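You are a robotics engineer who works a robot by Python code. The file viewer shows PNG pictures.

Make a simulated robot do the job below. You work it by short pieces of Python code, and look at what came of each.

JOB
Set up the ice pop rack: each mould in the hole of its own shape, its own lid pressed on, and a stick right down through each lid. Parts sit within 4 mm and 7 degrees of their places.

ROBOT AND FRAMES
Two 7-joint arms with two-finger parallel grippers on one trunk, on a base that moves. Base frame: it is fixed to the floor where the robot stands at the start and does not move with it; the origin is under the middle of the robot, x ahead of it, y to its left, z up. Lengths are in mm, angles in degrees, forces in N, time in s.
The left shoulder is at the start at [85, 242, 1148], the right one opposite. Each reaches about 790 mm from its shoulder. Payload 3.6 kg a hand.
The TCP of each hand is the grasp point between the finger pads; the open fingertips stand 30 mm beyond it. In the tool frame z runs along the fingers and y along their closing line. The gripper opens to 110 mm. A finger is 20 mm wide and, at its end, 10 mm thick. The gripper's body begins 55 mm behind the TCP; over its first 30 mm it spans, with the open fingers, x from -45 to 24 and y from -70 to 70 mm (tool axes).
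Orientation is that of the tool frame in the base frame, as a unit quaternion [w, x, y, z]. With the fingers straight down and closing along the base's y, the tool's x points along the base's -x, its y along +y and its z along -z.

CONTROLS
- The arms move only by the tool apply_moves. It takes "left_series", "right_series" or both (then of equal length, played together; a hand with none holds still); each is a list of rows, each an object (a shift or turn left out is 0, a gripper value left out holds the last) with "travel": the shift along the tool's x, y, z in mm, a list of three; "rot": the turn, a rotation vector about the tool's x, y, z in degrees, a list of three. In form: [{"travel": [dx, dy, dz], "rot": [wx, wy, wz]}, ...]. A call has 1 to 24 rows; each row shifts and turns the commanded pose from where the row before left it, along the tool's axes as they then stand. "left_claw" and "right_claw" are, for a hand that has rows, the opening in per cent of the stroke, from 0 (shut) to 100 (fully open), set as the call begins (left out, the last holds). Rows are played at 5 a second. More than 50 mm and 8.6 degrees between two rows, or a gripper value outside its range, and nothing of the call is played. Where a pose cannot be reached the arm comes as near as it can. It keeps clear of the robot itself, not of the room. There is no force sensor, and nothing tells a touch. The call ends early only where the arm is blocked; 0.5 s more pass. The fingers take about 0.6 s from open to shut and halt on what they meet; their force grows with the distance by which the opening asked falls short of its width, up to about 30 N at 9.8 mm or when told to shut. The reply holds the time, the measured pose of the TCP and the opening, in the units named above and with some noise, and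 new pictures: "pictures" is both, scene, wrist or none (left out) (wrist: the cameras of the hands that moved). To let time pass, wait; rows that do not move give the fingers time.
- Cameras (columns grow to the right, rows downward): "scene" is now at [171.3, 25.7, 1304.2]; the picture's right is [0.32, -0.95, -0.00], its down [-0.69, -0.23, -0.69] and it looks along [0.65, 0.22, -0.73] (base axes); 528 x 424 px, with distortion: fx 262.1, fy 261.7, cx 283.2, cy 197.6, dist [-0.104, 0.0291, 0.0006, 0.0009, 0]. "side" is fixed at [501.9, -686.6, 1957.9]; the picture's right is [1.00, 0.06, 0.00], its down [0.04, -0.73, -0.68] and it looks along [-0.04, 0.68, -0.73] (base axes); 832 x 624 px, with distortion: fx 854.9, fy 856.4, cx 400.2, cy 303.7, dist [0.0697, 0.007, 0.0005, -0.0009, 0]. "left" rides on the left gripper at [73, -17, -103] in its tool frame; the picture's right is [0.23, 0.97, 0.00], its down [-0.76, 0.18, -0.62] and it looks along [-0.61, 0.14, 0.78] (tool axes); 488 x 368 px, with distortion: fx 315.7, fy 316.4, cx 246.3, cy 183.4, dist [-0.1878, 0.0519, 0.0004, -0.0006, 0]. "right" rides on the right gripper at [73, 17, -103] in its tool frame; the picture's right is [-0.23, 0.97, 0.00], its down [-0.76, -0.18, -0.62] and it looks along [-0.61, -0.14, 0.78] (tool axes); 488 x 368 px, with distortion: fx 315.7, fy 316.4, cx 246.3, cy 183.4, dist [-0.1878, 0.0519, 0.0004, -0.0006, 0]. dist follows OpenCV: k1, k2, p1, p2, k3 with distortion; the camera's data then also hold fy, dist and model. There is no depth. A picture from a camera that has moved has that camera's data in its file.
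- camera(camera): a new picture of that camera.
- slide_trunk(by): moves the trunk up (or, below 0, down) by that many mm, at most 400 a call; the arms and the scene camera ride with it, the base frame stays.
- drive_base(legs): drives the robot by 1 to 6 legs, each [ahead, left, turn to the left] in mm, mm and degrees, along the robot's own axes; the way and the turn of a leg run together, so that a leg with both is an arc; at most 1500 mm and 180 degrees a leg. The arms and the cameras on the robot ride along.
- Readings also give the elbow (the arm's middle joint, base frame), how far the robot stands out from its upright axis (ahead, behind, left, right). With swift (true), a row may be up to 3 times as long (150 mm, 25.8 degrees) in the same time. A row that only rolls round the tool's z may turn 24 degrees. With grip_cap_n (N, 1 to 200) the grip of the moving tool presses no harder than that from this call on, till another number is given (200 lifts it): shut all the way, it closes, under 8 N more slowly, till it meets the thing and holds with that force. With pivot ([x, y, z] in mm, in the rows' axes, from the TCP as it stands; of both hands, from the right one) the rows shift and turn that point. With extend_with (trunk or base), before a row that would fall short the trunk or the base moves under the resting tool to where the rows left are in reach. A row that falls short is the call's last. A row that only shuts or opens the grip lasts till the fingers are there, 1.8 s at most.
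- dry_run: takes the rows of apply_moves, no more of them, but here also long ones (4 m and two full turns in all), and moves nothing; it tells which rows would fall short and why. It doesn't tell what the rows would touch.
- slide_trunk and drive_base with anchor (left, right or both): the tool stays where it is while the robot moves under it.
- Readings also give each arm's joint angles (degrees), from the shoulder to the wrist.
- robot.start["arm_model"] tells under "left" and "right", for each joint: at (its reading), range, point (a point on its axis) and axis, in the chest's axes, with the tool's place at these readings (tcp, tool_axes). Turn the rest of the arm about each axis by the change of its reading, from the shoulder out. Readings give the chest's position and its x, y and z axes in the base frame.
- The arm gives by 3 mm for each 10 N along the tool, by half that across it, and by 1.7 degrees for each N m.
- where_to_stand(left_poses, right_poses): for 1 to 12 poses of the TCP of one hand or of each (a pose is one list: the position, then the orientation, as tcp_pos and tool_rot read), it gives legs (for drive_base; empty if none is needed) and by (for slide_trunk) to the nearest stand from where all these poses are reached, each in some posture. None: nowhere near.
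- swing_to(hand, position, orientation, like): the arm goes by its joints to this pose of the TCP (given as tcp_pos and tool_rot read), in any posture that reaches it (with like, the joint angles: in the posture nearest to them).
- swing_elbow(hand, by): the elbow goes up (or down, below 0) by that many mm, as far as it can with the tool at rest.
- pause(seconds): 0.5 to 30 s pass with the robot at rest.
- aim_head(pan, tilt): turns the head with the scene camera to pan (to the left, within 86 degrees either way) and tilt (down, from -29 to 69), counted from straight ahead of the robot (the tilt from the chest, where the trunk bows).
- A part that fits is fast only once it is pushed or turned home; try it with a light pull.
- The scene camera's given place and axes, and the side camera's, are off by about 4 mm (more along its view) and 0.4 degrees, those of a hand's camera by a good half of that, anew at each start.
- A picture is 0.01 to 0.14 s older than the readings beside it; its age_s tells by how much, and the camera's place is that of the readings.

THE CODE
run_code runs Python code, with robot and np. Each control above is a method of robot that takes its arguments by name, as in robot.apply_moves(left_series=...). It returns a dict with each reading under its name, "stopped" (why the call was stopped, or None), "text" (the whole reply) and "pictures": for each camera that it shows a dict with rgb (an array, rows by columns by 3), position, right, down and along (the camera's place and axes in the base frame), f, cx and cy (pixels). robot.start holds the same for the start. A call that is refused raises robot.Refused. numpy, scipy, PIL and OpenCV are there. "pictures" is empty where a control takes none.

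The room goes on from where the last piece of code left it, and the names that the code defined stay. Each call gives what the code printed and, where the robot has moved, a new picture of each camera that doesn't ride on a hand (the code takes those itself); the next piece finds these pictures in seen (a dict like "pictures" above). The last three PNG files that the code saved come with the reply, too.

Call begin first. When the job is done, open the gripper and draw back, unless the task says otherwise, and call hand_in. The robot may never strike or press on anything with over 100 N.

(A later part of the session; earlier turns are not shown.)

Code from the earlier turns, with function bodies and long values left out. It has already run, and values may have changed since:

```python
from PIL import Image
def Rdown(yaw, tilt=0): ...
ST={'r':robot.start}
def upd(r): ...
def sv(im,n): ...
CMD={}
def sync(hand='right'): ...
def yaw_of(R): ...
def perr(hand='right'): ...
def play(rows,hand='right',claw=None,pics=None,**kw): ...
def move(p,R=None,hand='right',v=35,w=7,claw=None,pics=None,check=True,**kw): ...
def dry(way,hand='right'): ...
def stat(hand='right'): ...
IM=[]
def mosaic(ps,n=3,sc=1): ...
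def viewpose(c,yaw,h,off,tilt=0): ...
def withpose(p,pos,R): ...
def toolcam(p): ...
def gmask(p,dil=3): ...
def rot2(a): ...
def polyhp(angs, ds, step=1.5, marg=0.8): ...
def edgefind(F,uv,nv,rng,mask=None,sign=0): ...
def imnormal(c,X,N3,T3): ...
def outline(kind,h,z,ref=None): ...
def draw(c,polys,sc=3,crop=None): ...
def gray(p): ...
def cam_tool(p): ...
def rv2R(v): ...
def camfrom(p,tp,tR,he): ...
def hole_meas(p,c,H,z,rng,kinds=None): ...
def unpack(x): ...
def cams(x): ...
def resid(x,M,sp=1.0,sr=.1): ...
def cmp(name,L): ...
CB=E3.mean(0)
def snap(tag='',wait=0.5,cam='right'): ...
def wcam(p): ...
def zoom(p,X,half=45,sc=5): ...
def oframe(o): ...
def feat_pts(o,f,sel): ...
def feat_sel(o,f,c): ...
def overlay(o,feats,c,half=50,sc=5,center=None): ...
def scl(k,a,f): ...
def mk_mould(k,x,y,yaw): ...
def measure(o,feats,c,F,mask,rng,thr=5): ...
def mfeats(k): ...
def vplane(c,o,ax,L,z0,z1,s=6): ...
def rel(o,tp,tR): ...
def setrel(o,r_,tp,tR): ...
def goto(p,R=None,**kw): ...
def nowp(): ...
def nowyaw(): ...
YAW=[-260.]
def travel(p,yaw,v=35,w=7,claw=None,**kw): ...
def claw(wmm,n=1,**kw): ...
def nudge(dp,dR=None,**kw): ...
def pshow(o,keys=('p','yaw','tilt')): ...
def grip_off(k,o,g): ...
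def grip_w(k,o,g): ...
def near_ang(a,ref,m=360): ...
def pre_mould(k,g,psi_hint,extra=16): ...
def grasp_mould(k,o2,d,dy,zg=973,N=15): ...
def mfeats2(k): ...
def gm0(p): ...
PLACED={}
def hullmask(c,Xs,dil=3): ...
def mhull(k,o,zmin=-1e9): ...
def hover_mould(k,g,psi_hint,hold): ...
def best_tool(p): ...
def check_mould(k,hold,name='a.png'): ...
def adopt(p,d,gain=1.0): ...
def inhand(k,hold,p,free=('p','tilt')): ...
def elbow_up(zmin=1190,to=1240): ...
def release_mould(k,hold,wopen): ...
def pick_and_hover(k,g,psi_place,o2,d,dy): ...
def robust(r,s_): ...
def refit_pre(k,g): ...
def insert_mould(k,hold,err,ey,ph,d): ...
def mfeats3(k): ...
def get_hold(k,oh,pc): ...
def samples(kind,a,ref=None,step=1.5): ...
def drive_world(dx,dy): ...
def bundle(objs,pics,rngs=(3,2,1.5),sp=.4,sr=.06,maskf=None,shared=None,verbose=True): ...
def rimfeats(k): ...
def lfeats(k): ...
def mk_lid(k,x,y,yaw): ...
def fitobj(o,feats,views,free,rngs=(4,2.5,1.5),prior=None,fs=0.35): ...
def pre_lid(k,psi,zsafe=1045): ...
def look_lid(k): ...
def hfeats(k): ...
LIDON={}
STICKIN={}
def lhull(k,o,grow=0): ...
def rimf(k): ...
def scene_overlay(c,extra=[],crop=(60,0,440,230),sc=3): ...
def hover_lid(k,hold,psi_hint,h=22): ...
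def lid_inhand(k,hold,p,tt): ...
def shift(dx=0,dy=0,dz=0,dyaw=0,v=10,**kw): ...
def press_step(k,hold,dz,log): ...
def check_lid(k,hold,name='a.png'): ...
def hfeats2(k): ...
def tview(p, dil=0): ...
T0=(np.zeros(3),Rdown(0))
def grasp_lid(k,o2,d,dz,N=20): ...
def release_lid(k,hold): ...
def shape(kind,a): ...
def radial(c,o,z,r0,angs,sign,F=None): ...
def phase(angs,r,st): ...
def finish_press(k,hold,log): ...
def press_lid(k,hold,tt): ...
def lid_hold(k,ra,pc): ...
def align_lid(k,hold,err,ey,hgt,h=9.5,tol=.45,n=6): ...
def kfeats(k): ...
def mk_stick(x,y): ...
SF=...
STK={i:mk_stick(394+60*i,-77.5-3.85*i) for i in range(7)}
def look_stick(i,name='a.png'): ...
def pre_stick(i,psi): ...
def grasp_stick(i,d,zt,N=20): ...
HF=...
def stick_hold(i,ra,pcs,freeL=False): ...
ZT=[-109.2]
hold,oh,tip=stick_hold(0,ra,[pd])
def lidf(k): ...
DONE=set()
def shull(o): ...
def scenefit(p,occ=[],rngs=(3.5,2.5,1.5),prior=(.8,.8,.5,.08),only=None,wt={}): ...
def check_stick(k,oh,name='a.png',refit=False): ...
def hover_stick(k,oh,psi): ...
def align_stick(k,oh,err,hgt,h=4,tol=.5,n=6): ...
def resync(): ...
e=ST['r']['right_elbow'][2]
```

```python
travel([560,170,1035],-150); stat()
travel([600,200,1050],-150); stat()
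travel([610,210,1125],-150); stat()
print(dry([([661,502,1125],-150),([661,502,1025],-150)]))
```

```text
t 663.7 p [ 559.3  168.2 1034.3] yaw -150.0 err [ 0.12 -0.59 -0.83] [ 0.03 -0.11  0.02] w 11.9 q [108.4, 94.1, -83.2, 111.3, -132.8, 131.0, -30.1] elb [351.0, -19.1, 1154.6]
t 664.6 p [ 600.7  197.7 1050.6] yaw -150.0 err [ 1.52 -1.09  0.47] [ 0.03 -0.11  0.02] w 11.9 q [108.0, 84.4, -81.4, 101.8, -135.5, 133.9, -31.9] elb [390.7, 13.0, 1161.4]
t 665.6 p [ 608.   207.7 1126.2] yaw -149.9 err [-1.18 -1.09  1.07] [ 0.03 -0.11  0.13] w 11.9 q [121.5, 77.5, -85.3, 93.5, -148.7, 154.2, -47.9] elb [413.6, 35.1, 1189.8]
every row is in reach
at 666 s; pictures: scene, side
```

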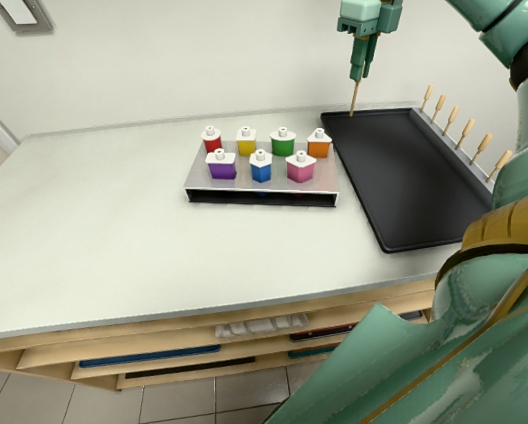

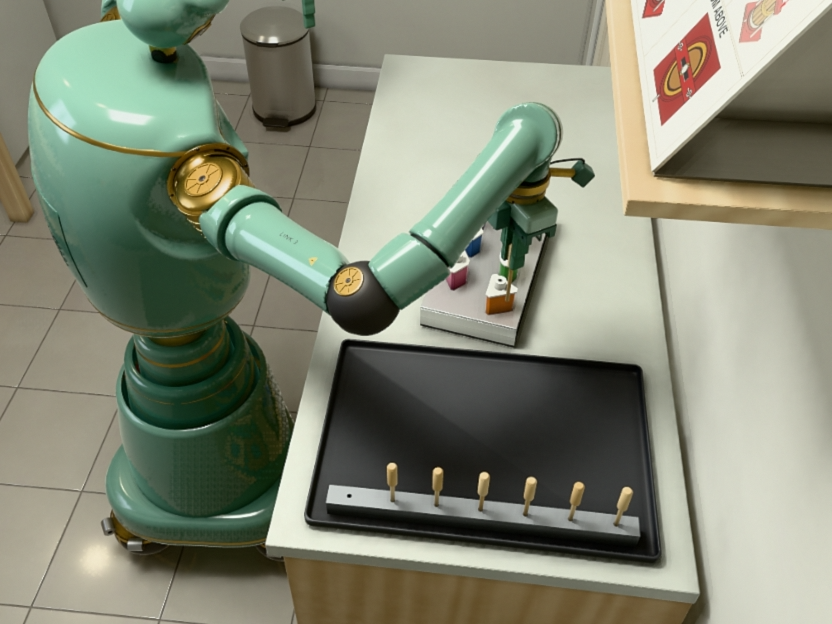

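```python
err,hgt,q,ph,tt=hover_stick('circ',oh,-150)
sv(ph['rgb'],'b.png')
```

```text
t 667.9 p [ 660.   501.3 1119.8] yaw -150.0 err [-0.71 -0.21 -0.13] [-0.08 -0.14  0.02] w 11.9 q [113.6, 28.5, -85.6, 55.9, -135.9, 134.2, -21.7] elb [489.2, 281.8, 1231.8]
  lid refit (79, 0.087, 0.99) [0. 0. 0.]
fit [-0.65 -0.64  0.02 -0.02] (391, 0.141, {'sq': 105, 'tri': 76, 'dia': 22, 'circ': 79, 'oval': 93, 'hex': 16}) err [0.91 1.23] height 21.24 tilt [ 0.01 -0.56] true-now [-0.91 -1.35 -0.76]
at 668 s; pictures: scene, side, a.png, b.png
```

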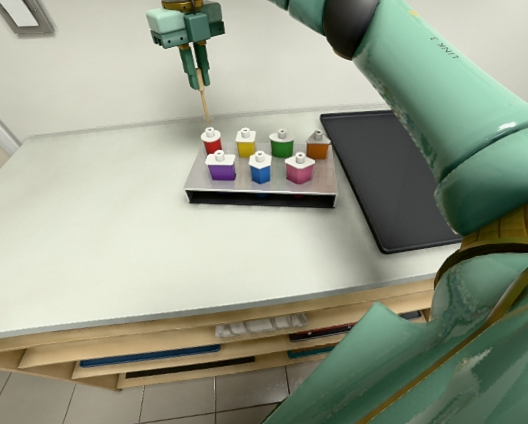

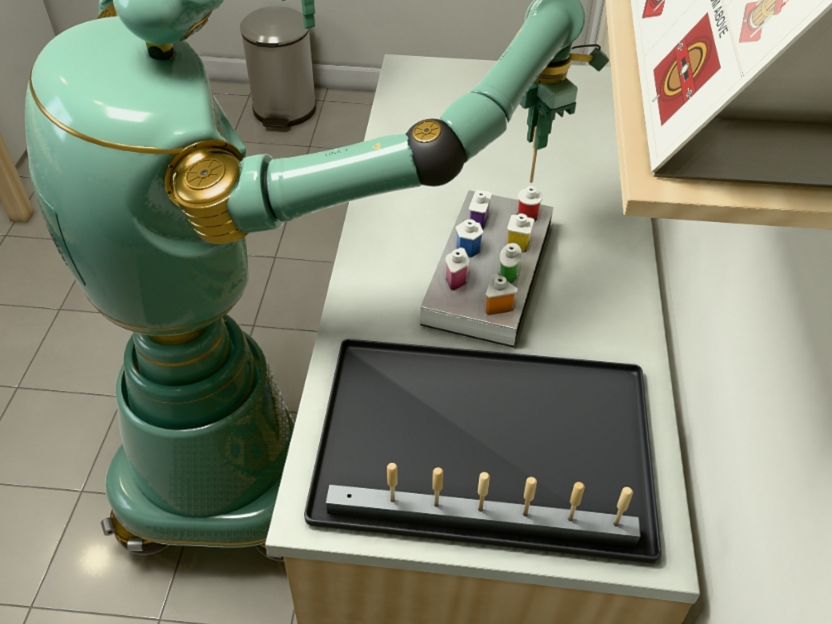

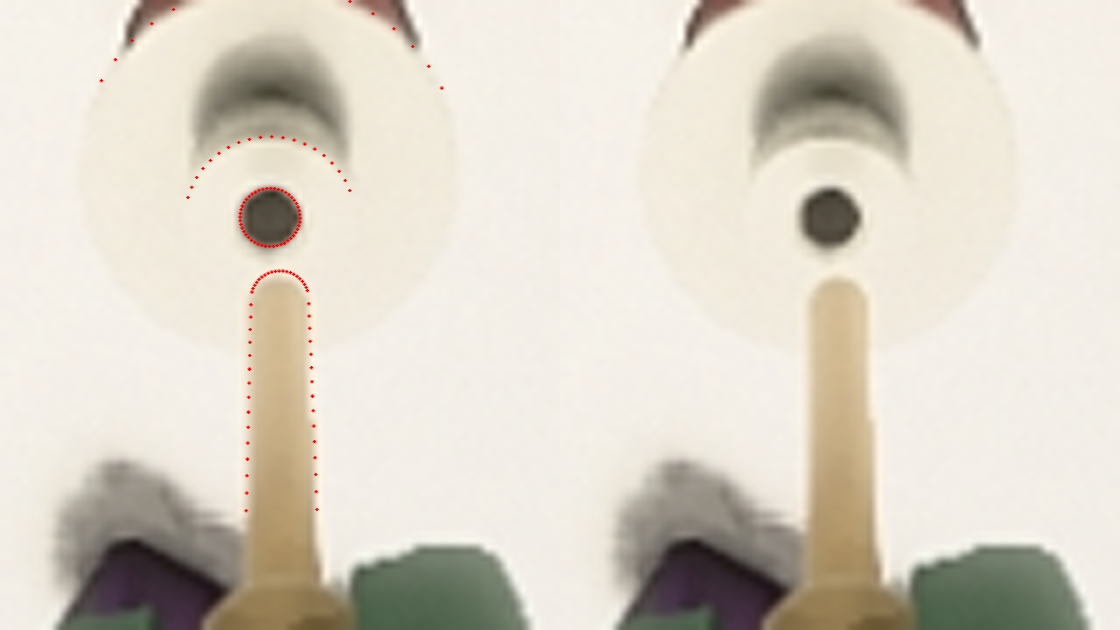

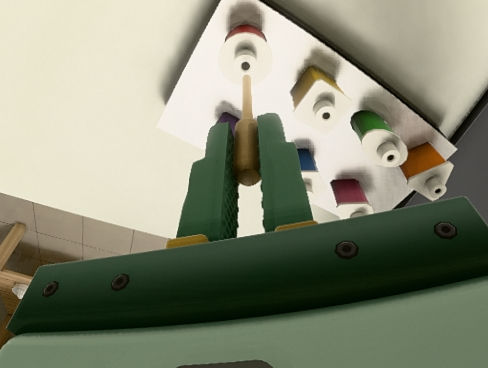

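```python
err,hgt,tt=align_stick('circ',oh,err,hgt)
stat()
```

```text
fit [-0.94 -0.1   0.26  0.07] (257, 0.095, {'sq': 108, 'tri': 7, 'circ': 35, 'oval': 91, 'hex': 16}) err [-0.39 -0.23] height 4.15 tilt [ 0.   -0.69] true-now [-0.75 -1.1  -0.62]
t 670.0 p [ 661.9  500.8 1102.9] yaw -149.9 err [ 0.29 -1.94  0.21] [ 0.03 -0.11  0.13] w 11.9 q [112.6, 29.3, -84.8, 57.6, -135.8, 133.1, -20.2] elb [496.0, 279.5, 1218.5]
at 670 s; pictures: scene, side, a.png
```

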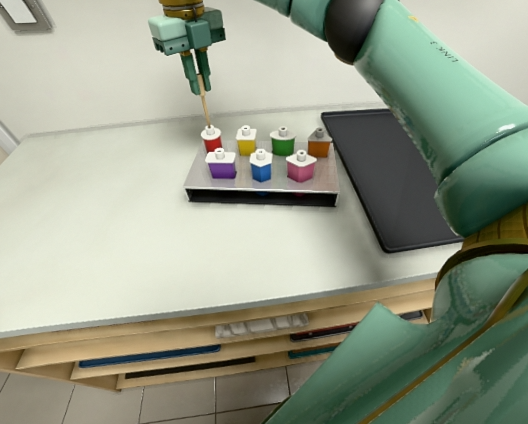

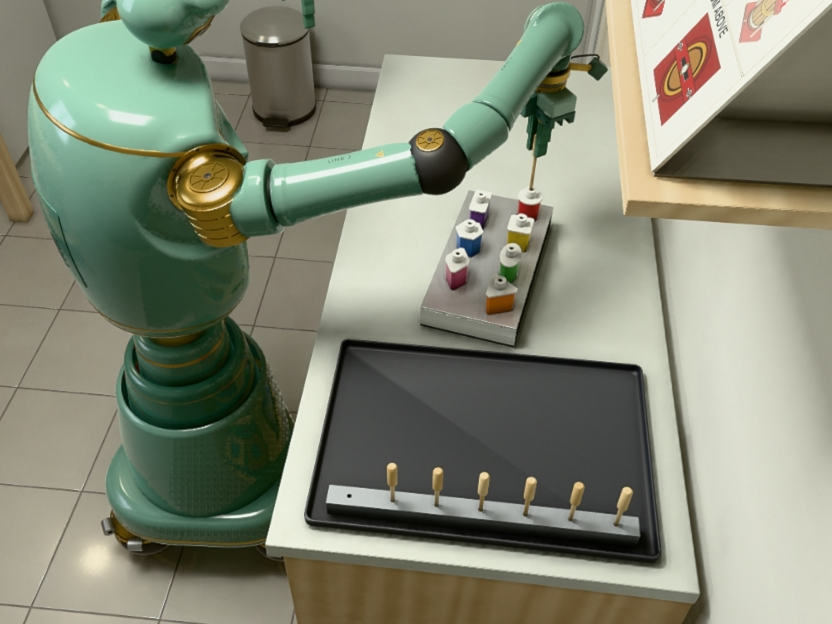

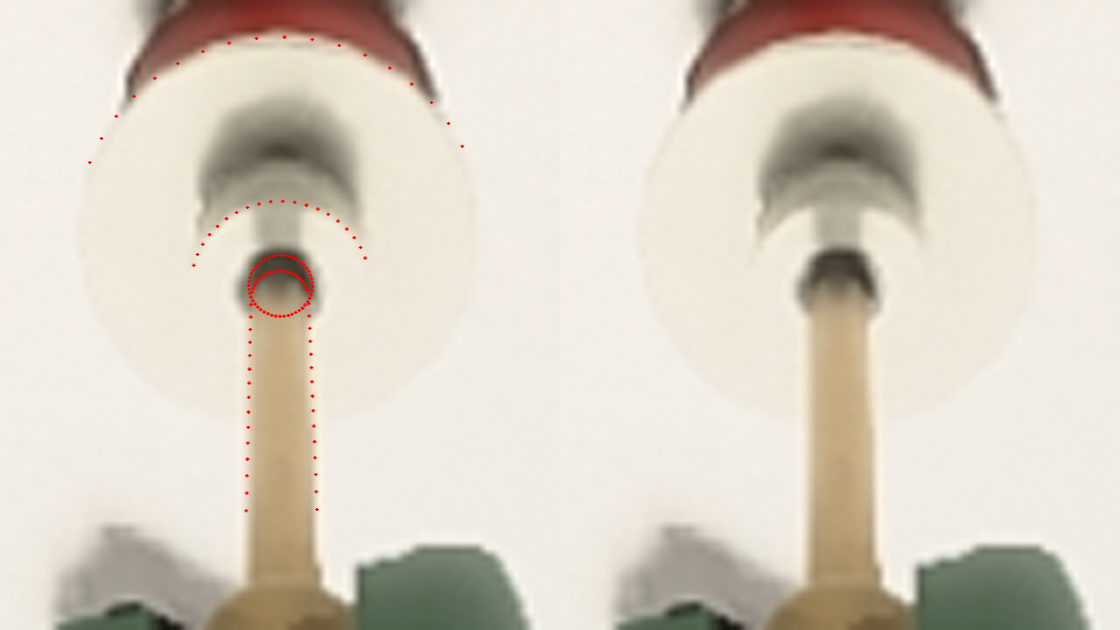

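```python
CB[:3]+=tt[0]-nowp()
def step_in(k,oh,dz,dxy=(0,0),name='a.png',v=3):
    shift(dxy[0],dxy[1],dz,v=v,check=False)
    err,hgt,q,ph,tt=check_stick(k,oh,name); print('   w',ph['w'])
    return err,hgt,ph,tt
err,hgt,ph,tt=step_in('circ',oh,-7,err*.5,'a.png')
if (tt[0]-nowp())[2]<1.2:
    err,hgt,ph,tt=step_in('circ',oh,-4,(0,0),'b.png')
```

```text
fit [ 0.18  0.43  1.29 -0.2 ] (263, 0.166, {'sq': 105, 'tri': 14, 'circ': 35, 'oval': 93, 'hex': 16}) err [-0.62 -0.23] height -3.14 tilt [-0.02 -0.62] true-now [ 0.55  0.15 -0.29]
   w 11.9
fit [ 0.45  0.62  0.35 -0.14] (276, 0.208, {'sq': 107, 'tri': 26, 'circ': 36, 'oval': 91, 'hex': 16}) err [-0.68 -0.32] height -5.90 tilt [-0.01 -0.57] true-now [0.7  0.23 0.95]
   w 11.9
at 673 s; pictures: scene, side, a.png, b.png
```

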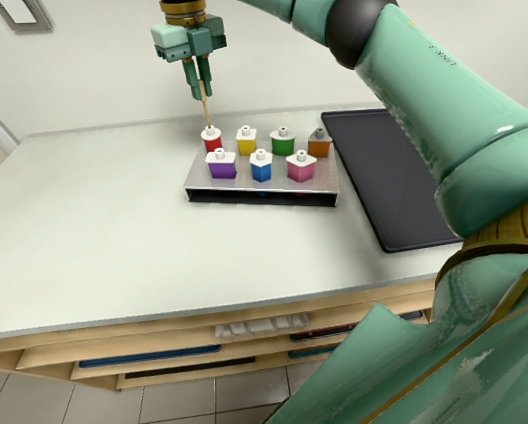

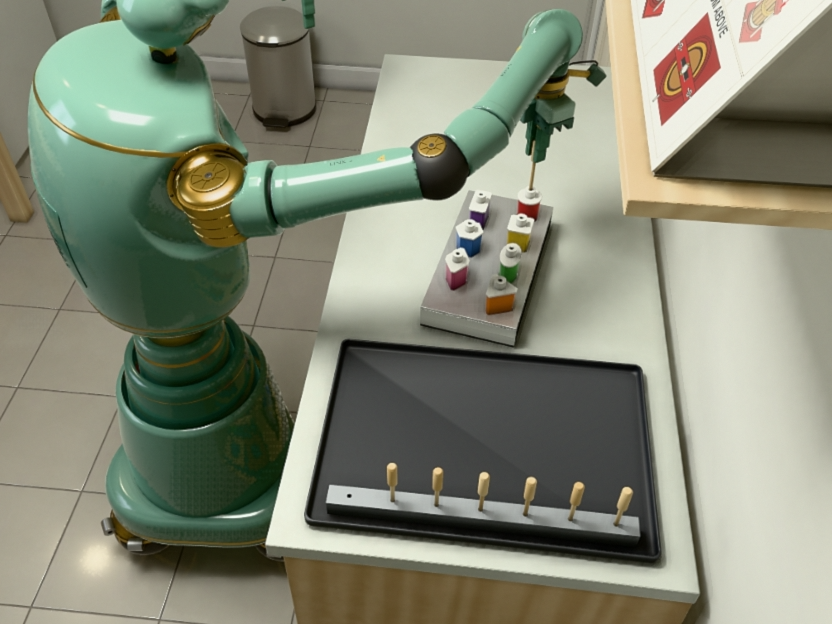

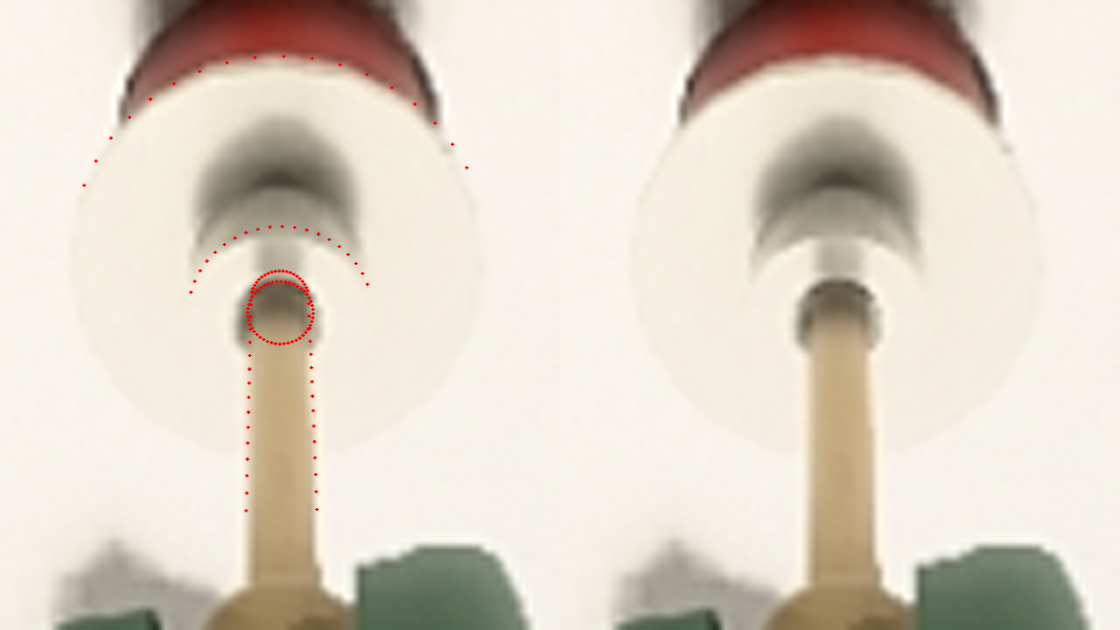

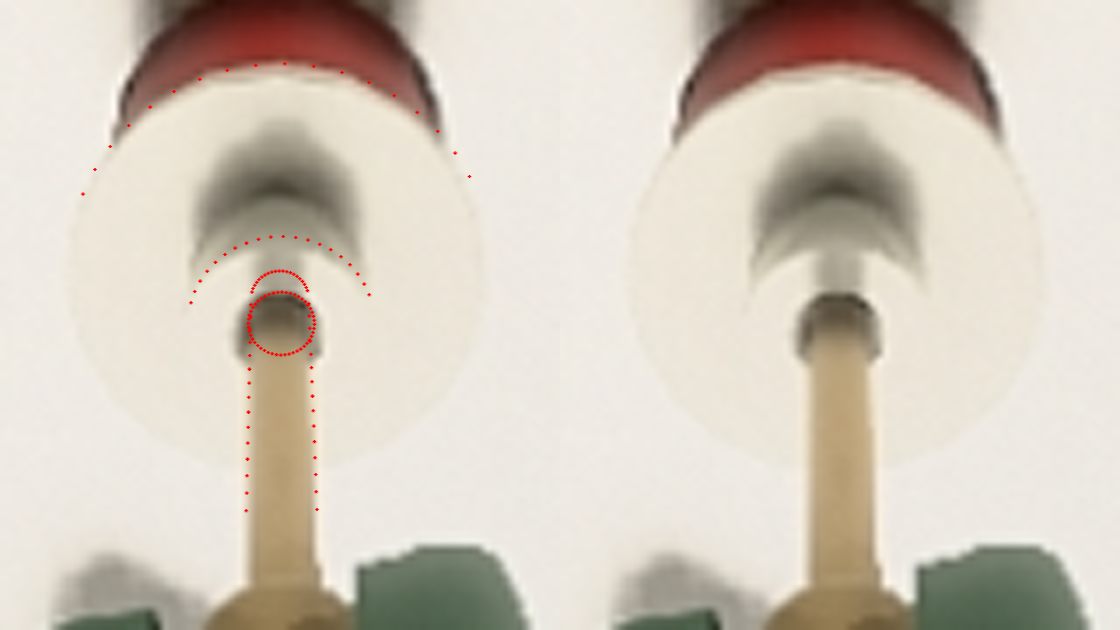

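```python
err,hgt,ph,tt=step_in('circ',oh,-5,(-.4,-.2),'a.png'); stat()
if (tt[0]-nowp())[2]<1.5:
    err,hgt,ph,tt=step_in('circ',oh,-8,(0,0),'b.png'); stat()
```

```text
fit [ 1.17  0.34  0.57 -0.09] (253, 0.171, {'sq': 105, 'tri': 7, 'circ': 36, 'oval': 90, 'hex': 15}) err [-0.24 -0.32] height -11.11 tilt [-0.   -0.56] true-now [0.68 0.41 0.74]
   w 11.9
t 673.9 p [ 660.6  501.6 1086.4] yaw -149.9 err [-0.42 -0.82 -0.29] [ 0.03 -0.11  0.13] w 11.9 q [110.5, 30.2, -83.9, 59.7, -135.8, 131.3, -18.0] elb [494.4, 275.3, 1204.3]
fit [ 1.08  0.63  0.21 -0.15] (239, 0.226, {'sq': 101, 'circ': 34, 'oval': 90, 'hex': 14}) err [-0.95 -0.14] height -19.33 tilt [-0.06 -0.57] true-now [1.37 0.34 0.52]
   w 11.9
t 675.4 p [ 660.7  501.6 1078.1] yaw -149.9 err [-0.32 -0.82 -0.59] [ 0.03 -0.11  0.13] w 11.9 q [109.4, 30.7, -83.5, 60.5, -135.8, 130.3, -17.1] elb [500.1, 272.4, 1198.6]
at 675 s; pictures: scene, side, a.png, b.png
```

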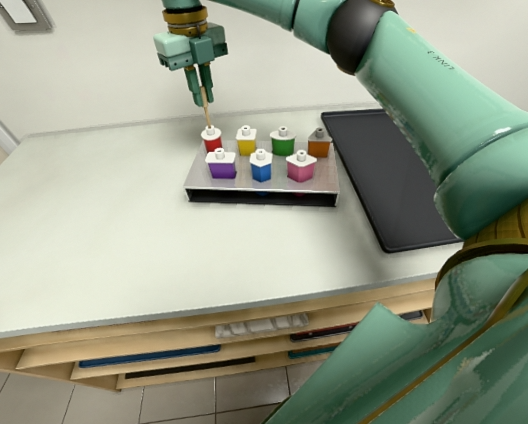

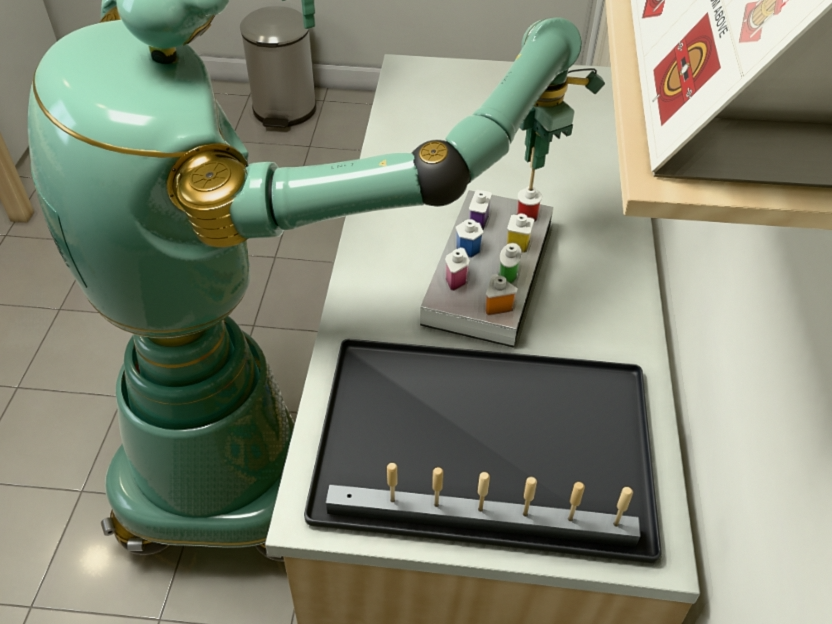

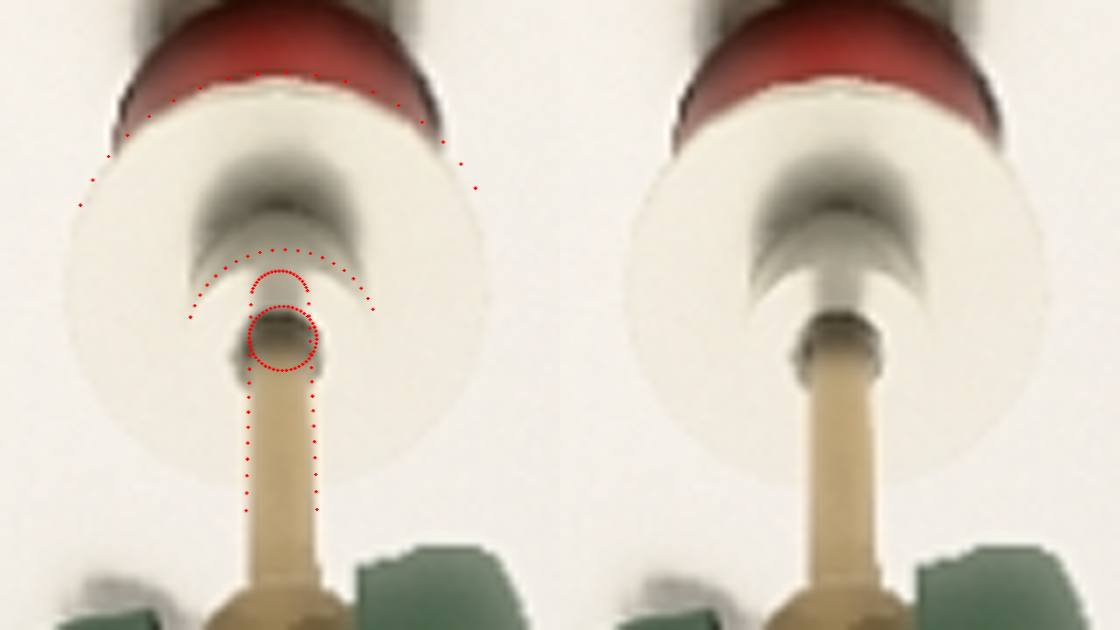

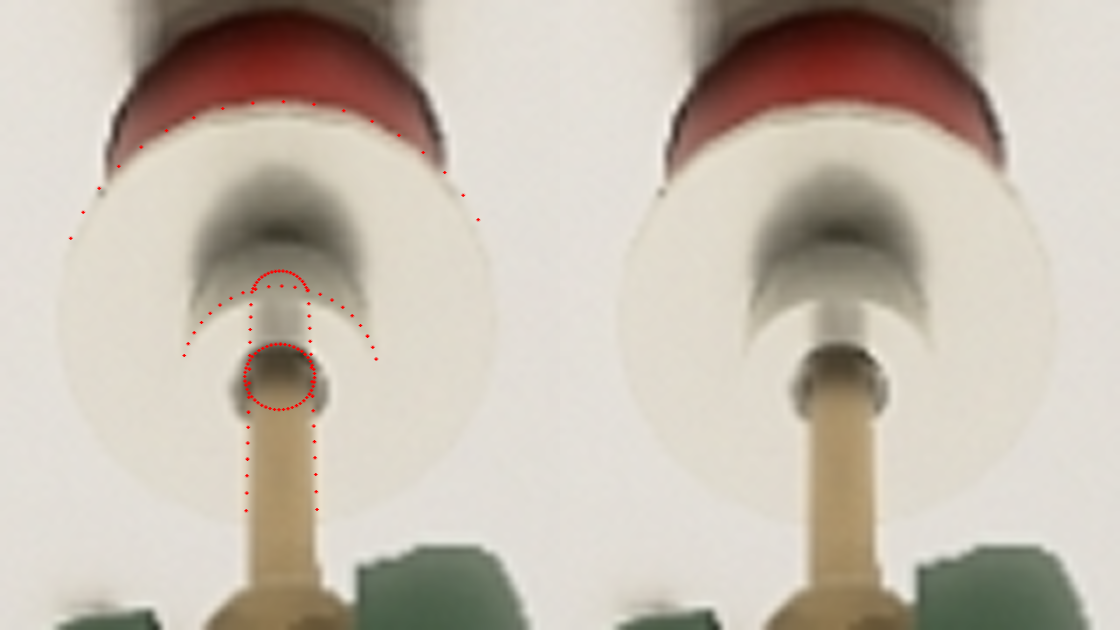

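```python
def lid_now(k,ph,oh):
    hold=rel(oh,*T0)
    others=[j for j in PLACED if j!=k]
    d,q,tt,c=scenefit(ph,shull(setrel(oh,hold,*best_tool(ph))),only=others); ow=setrel(oh,hold,*tt)
    o=fitobj(LIDON[k],kfeats(k)[:2],[(c,gmask(ph,1)|hullmask(c,shull(ow),1))],[('p',0),('p',1)],rngs=(3.5,2.5,1.5),prior={'p':3})
    dd=np.array(o['p'])-LIDON[k]['p']
    print(' lid',o['q'],dd,'in tool',tt[1].T@dd,'tcp-hole(tool)',tt[1].T@np.r_[tt[0][:2]-LIDON[k]['p'][:2],0],'z %.2f'%tt[0][2],'dz %.2f'%(tt[0]-nowp())[2],q[:2])
    return dd,tt
for p_ in IM[-6:]:
    lid_now('circ',p_,oh)
print(rel(oh,*T0))
```

```text
lid (34, 0.164, 0.97) [0.11 0.07 0.  ] in tool [ 0.13 -0.01  0.  ] tcp-hole(tool) [-2.58  0.52 -0.  ] z 1119.11 dz 41.16 (316, 0.157)
 lid (35, 0.122, 0.97) [0.27 0.03 0.  ] in tool [0.25 0.11 0.  ] tcp-hole(tool) [-0.72 -0.15 -0.  ] z 1102.15 dz 24.20 (231, 0.11)
 lid (34, 0.242, 0.85) [-1.12 -0.06  0.  ] in tool [-1.   -0.51 -0.  ] tcp-hole(tool) [-1.25 -0.17 -0.  ] z 1094.20 dz 16.25 (220, 0.131)
 lid (34, 0.318, 0.82) [-1.04 -0.06  0.  ] in tool [-0.93 -0.47 -0.  ] tcp-hole(tool) [-1.06 -0.13 -0.  ] z 1091.41 dz 13.46 (219, 0.139)
 lid (32, 0.255, 0.91) [-1.35 -0.1   0.  ] in tool [-1.21 -0.59 -0.  ] tcp-hole(tool) [-1.27 -0.17 -0.  ] z 1086.21 dz 8.27 (215, 0.114)
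 lid (35, 0.352, 0.8) [-1.15 -0.47  0.  ] in tool [-1.23 -0.17 -0.  ] tcp-hole(tool) [-1.11  0.13 -0.  ] z 1077.81 dz -0.14 (207, 0.116)
(array([ 0.28, -0.45, -1.29]), array([[ 0.65,  0.76, -0.01],
       [ 0.76, -0.65, -0.01],
       [-0.01, -0.  , -1.  ]]))
at 675 s; pictures: none, as the robot has not moved
```

```python
def step2(k,oh,dz,dtool=(0,0),v=4,name='a.png',box=(197,35,297,165)):
    d=Rdown(YAW[0])@[dtool[0],dtool[1],0]
    shift(d[0],d[1],dz,v=v,check=False); ph=snap('stickin'); dd,tt=lid_now(k,ph,oh); stat()
    im=Image.fromarray(ph['rgb']).crop(box); im=im.resize((im.width*5,im.height*5),Image.BICUBIC)
    return np.array(im),ph,tt
from PIL import Image
i1,ph,tt=step2('circ',oh,-12,(1.0,0))
ims=[i1]
if (tt[0]-nowp())[2]<1.5:
    i2,ph,tt=step2('circ',oh,-14); ims.append(i2)
if (tt[0]-nowp())[2]<1.5:
    i3,ph,tt=step2('circ',oh,-12); ims.append(i3)
sv(np.hstack(ims),'a.png')
```

```text
lid (33, 0.254, 0.79) [-1.02  0.2   0.  ] in tool [-0.78 -0.69 -0.  ] tcp-hole(tool) [-0.65 -0.55 -0.  ] z 1065.96 dz 0.02 (186, 0.151)
t 676.9 p [ 660.7  501.1 1065.7] yaw -149.9 err [-1.18 -1.82 -0.99] [ 0.03 -0.11  0.13] w 11.9 q [107.9, 31.0, -82.9, 61.3, -135.8, 128.9, -15.8] elb [494.6, 270.7, 1191.0]
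 lid (30, 0.476, 0.77) [-0.38  0.35  0.  ] in tool [-0.15 -0.49 -0.  ] tcp-hole(tool) [-0.22 -0.34 -0.  ] z 1052.66 dz 0.72 (127, 0.144)
t 678.8 p [ 661.1  502.5 1052.9] yaw -149.9 err [-0.78 -0.42  0.21] [ 0.03 -0.11  0.13] w 11.9 q [106.1, 31.5, -82.4, 62.4, -135.8, 127.3, -14.4] elb [498.3, 269.7, 1184.9]
 lid (18, 0.116, 0.72) [0.37 0.37 0.  ] in tool [ 0.51 -0.13  0.  ] tcp-hole(tool) [ 0.3  -0.34  0.  ] z 1040.14 dz 0.20 (129, 0.145)
t 680.3 p [ 663.   502.4 1040. ] yaw -149.9 err [ 1.12 -0.52 -0.69] [ 0.03 -0.11  0.13] w 11.9 q [104.6, 31.7, -81.9, 62.9, -135.8, 125.8, -13.3] elb [499.1, 269.3, 1176.4]
at 680 s; pictures: scene, side, a.png
```

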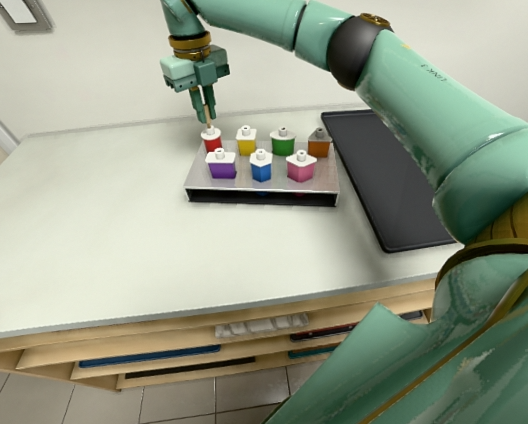

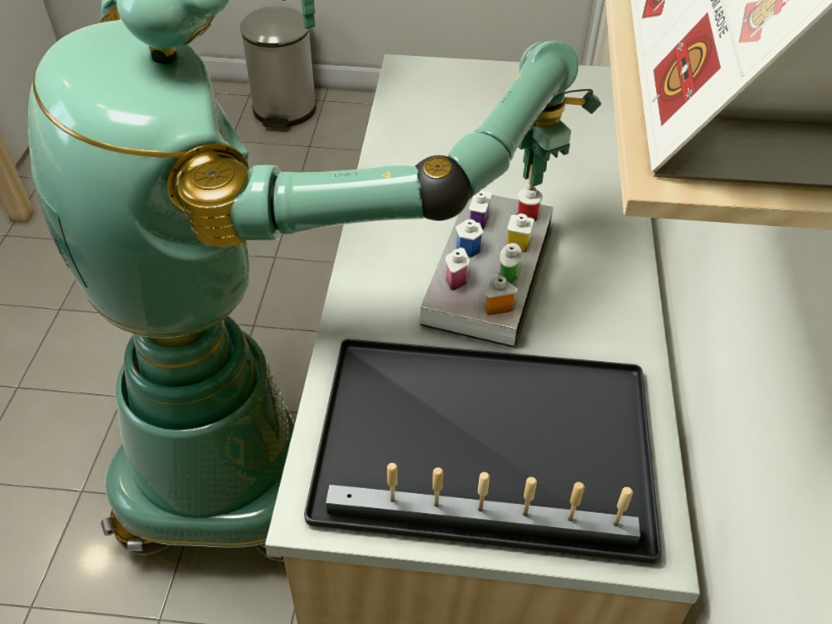

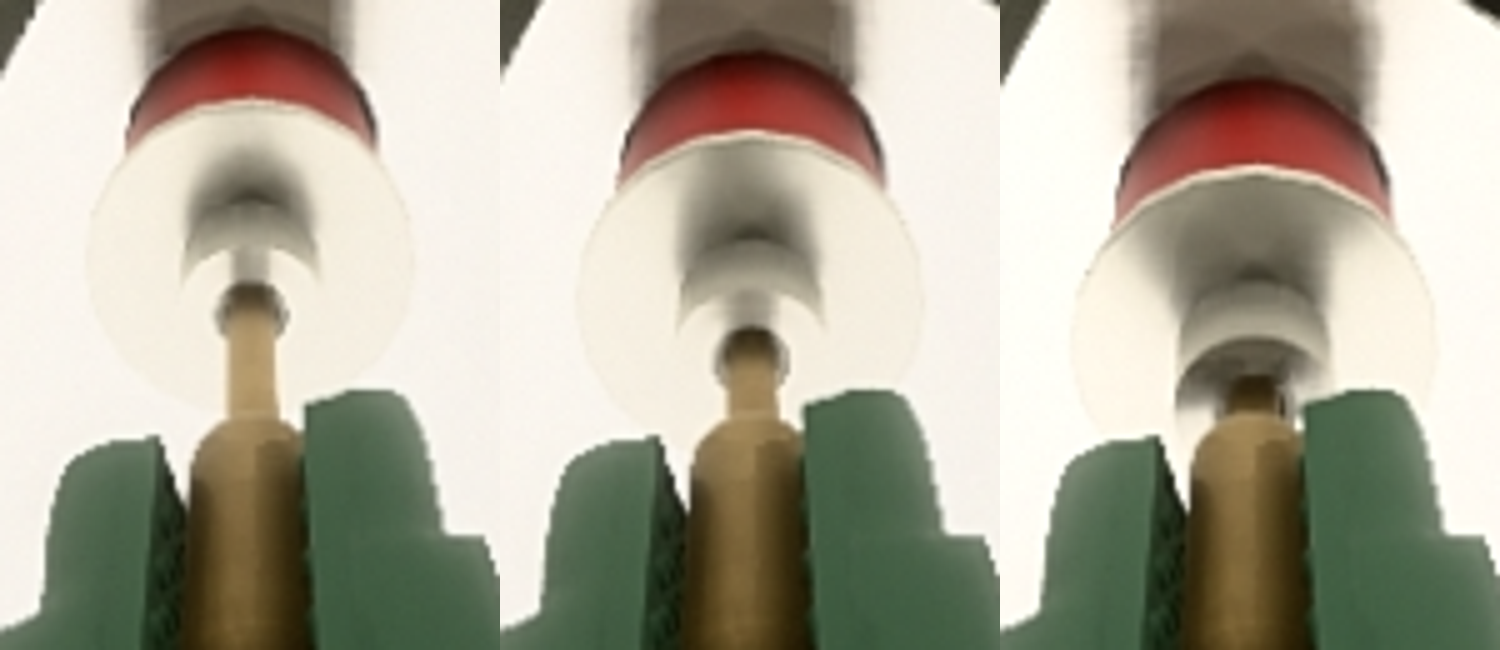

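```python
ims=[]
for dz in (-6,-4,-3,-3):
    i1,ph,tt=step2('circ',oh,dz,v=2,box=(207,45,287,185)); ims.append(i1)
    if (tt[0]-nowp())[2]>2: break
sv(np.hstack(ims),'a.png')
```

```text
lid (25, 0.268, 0.64) [0.18 1.17 0.  ] in tool [ 0.74 -0.93 -0.  ] tcp-hole(tool) [ 0.17 -0.45 -0.  ] z 1034.23 dz 0.28 (119, 0.133)
t 682.0 p [ 662.6  502.9 1035.2] yaw -149.9 err [ 0.72 -0.02  0.51] [ 0.03 -0.11  0.13] w 11.9 q [103.8, 31.9, -81.7, 63.5, -135.8, 125.2, -12.7] elb [501.3, 267.0, 1175.8]
 lid (24, 0.208, 0.71) [-0.22  0.72  0.  ] in tool [ 0.17 -0.73  0.  ] tcp-hole(tool) [-0.37 -0.42 -0.  ] z 1030.21 dz 0.27 (114, 0.137)
t 683.1 p [ 661.8  502.1 1029.9] yaw -149.9 err [-0.08 -0.82 -0.79] [ 0.03 -0.11  0.13] w 11.9 q [103.3, 32.1, -81.5, 63.8, -135.9, 124.7, -12.3] elb [502.7, 264.5, 1170.9]
 lid (27, 0.282, 0.78) [-0.2  1.2  0. ] in tool [ 0.43 -1.13  0.  ] tcp-hole(tool) [-0.11 -0.43 -0.  ] z 1028.09 dz 1.14 (114, 0.132)
t 684.3 p [ 661.3  501.8 1027.3] yaw -149.9 err [-0.58 -1.12 -0.39] [ 0.06 -0.22  0.13] w 11.9 q [103.0, 32.2, -81.4, 64.0, -135.9, 124.4, -12.0] elb [501.1, 265.8, 1170.5]
 lid (25, 0.495, 0.6) [0.43 1.14 0.  ] in tool [ 0.94 -0.77  0.  ] tcp-hole(tool) [0.25 0.11 0.  ] z 1027.93 dz 3.98 (113, 0.099)
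t 685.4 p [ 661.8  501.5 1027.2] yaw -150.0 err [-0.08 -1.42  2.51] [ 0.2  -0.3   0.02] w 11.9 q [102.9, 32.2, -81.4, 63.8, -135.9, 124.2, -12.0] elb [501.1, 265.8, 1170.5]
at 685 s; pictures: scene, side, a.png
```

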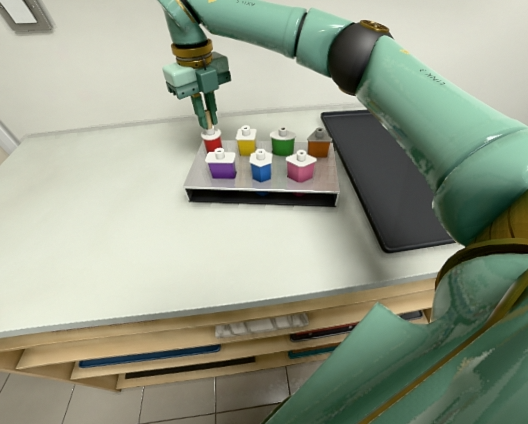

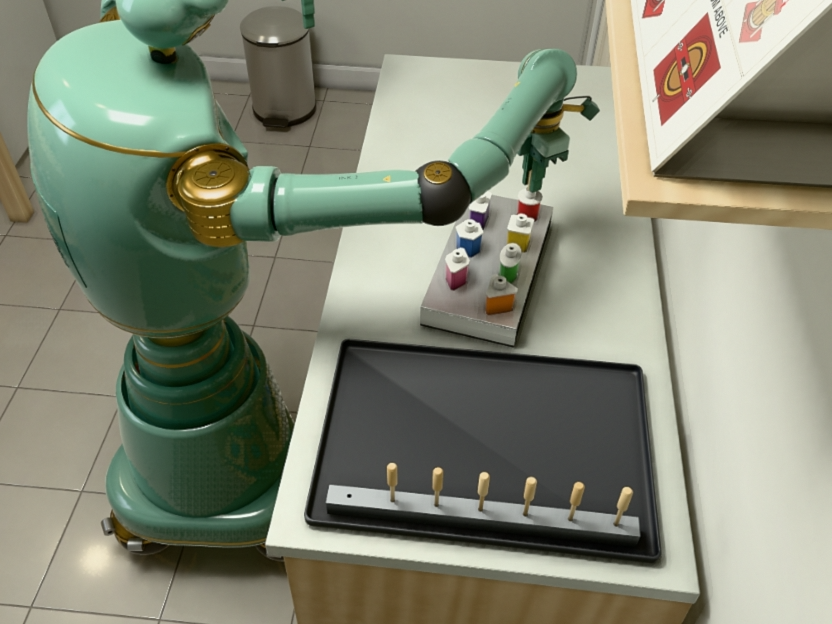

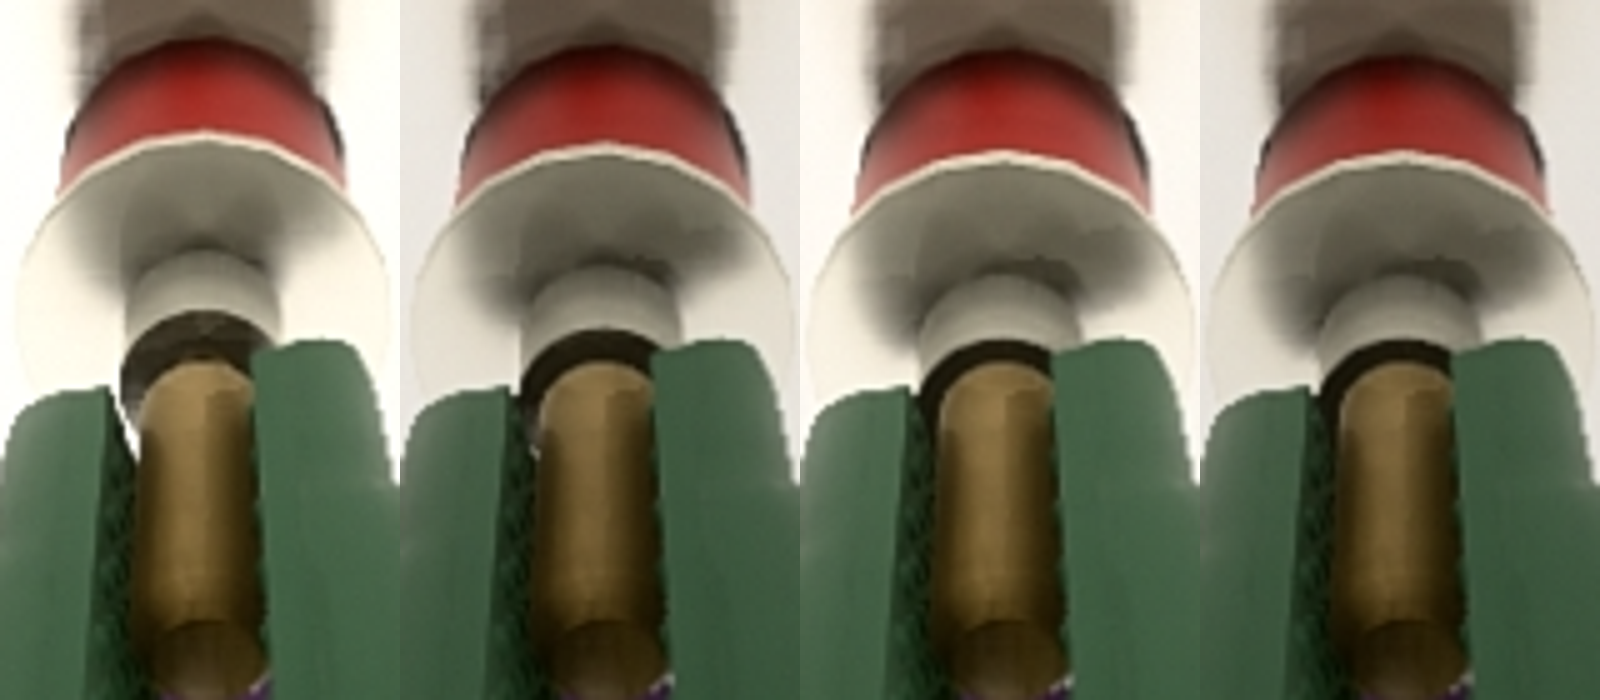

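```python
ims=[]
i1,ph,tt=step2('circ',oh,-3,v=2,box=(207,45,287,185)); ims.append(i1)
i1,ph,tt=step2('circ',oh,+6,v=2,box=(207,45,287,185)); ims.append(i1)
sv(np.hstack(ims),'a.png')
print({k:v for k,v in STK[0].items()}); print(LIDON['circ']); print(SF,HF)
```

```text
lid (23, 0.281, 0.65) [0.19 0.96 0.  ] in tool [ 0.64 -0.74  0.  ] tcp-hole(tool) [-0.36 -0.01 -0.  ] z 1027.30 dz 6.36 (112, 0.16)
t 686.6 p [ 661.7  501.7 1027.1] yaw -150.0 err [-0.18 -1.22  5.41] [ 0.12 -0.44  0.02] w 11.9 q [102.9, 32.1, -81.4, 63.7, -135.9, 124.0, -12.0] elb [501.1, 265.8, 1170.5]
 lid (26, 0.267, 0.69) [-0.17  1.38  0.  ] in tool [ 0.55 -1.28 -0.  ] tcp-hole(tool) [ 0.12 -0.53 -0.  ] z 1028.10 dz 1.15 (112, 0.126)
t 688.2 p [ 661.4  501.9 1027.3] yaw -150.0 err [-0.48 -1.02 -0.39] [-0.03  0.11  0.02] w 11.9 q [103.0, 32.1, -81.6, 63.9, -135.7, 124.3, -12.0] elb [498.0, 267.3, 1170.9]
{'p': [394.5685631017259, -75.2262004220732, 996.75], 'tilt': [0, 0], 'yaw': [0.0], 'z0': [0.0], 'z1': [-1.0], 'zH': [-37.45149017363019], 'zS': [-80.0], 'rH': [6.371356413724399], 'rs': [2.8195539605811084], 'rt': [4.4], 'rt2': [6.104658527651784], 'q': (288, 0.151)}
{'p': [662.6118880620063, 503.14915163691273, 976.0294985596005], 'tilt': [0, 0], 'yaw': [np.float64(-14.470677062525183)], 'z0': [0.0], 'zf': [-2.2], 'sf': [21.535200570762186], 'hk': [14.042337922226212], 'rk': [9.0], 'rh': [3.1856738012567036], 'q': (356, 0.148), 'sd': array([0.1 , 0.08, 0.17]), 'zu': [-1.0833813233038383], 'rc': [4.3], 'hh': [13.062601795961925]}
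[('sil', 'circ', 'rH', 'zH', 'rH', 'z1', 0.05, 0.95, -2), ('sil', 'circ', 'rs', 'zS', 'rs', 'zH', 0.05, 0.55, -2), ('ring', 'circ', 'rH', 'zH', 'near', -2), ('ring', 'circ', 'rt2', 'z0', 'far', -2)] [('sil', 'circ', 'rs', 'zT', 'rs', 'zH', 0.03, 0.68, 0), ('ring', 'circ', 'rH', 'zH', 'near', -2), ('ring', 'circ', 'rt2', 'z0', 'far', 0), ('ring', 'circ', 'rs', 'zT', 'near', 0)]
at 688 s; pictures: scene, side, a.png
```

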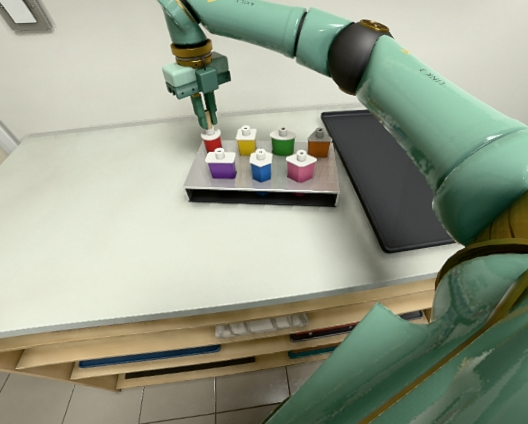

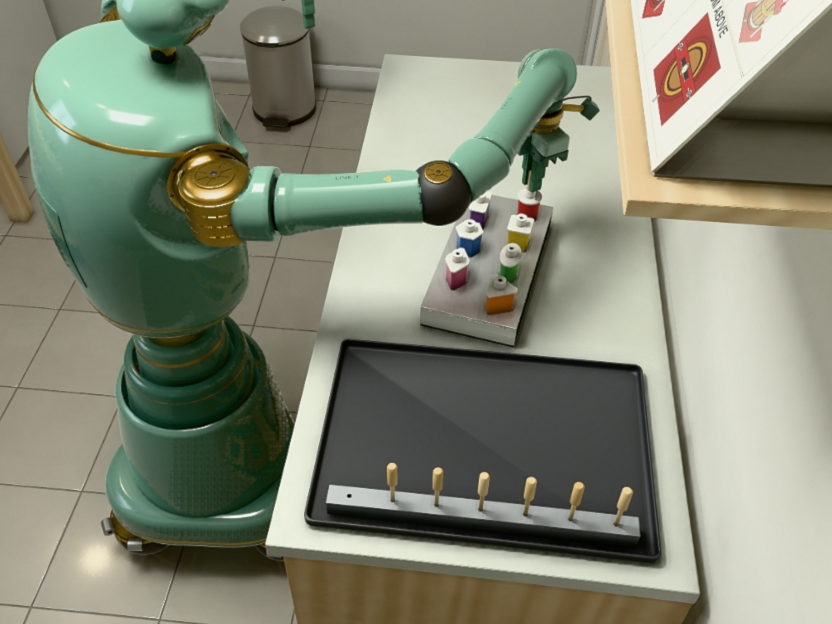

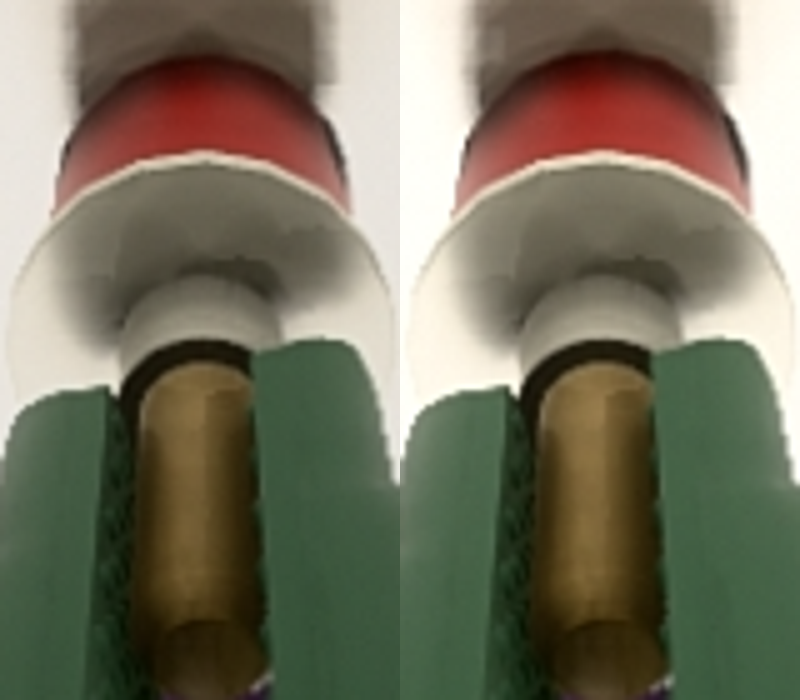

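```python
def release_stick(k,z=1085):
    claw(27,3)
    while ST['r']['right_grip_width']<25: claw(27,3)
    pr=snap('stickrel'); shift(0,0,15,v=6); p0=nowp(); travel([p0[0],p0[1],z],YAW[0],v=20); pu=snap('stickup')
    o=dict(STK[0]); o['p']=[LIDON[k]['p'][0],LIDON[k]['p'][1],1028.9]; o['tilt']=[0,0]; o['zT']=list(ZT); STICKIN[k]=o; DONE.add(k); stat()
    return pr,pu
pr,pu=release_stick('circ')
shift(-20,-40,0); pv=snap('stickside')
X=np.array(STICKIN['circ']['p'])-[0,0,35]
sv(np.hstack([np.array(Image.fromarray(pr['rgb']).crop((187,45,307,185)).resize((600,700),Image.BICUBIC)),np.array(Image.fromarray(pu['rgb']).crop((187,25,307,165)).resize((600,700),Image.BICUBIC))]),'a.png')
sv(zoom(wcam(pv),X,60,6),'b.png')
```

```text
t 692.2 p [ 661.8  501.5 1085.4] yaw -150.0 err [-0.08 -1.42 -0.35] [-0.03  0.11  0.02] w 26.8 q [110.9, 30.1, -85.1, 59.3, -134.4, 130.2, -17.5] elb [497.7, 273.3, 1208.7]
at 694 s; pictures: scene, side, a.png, b.png
```

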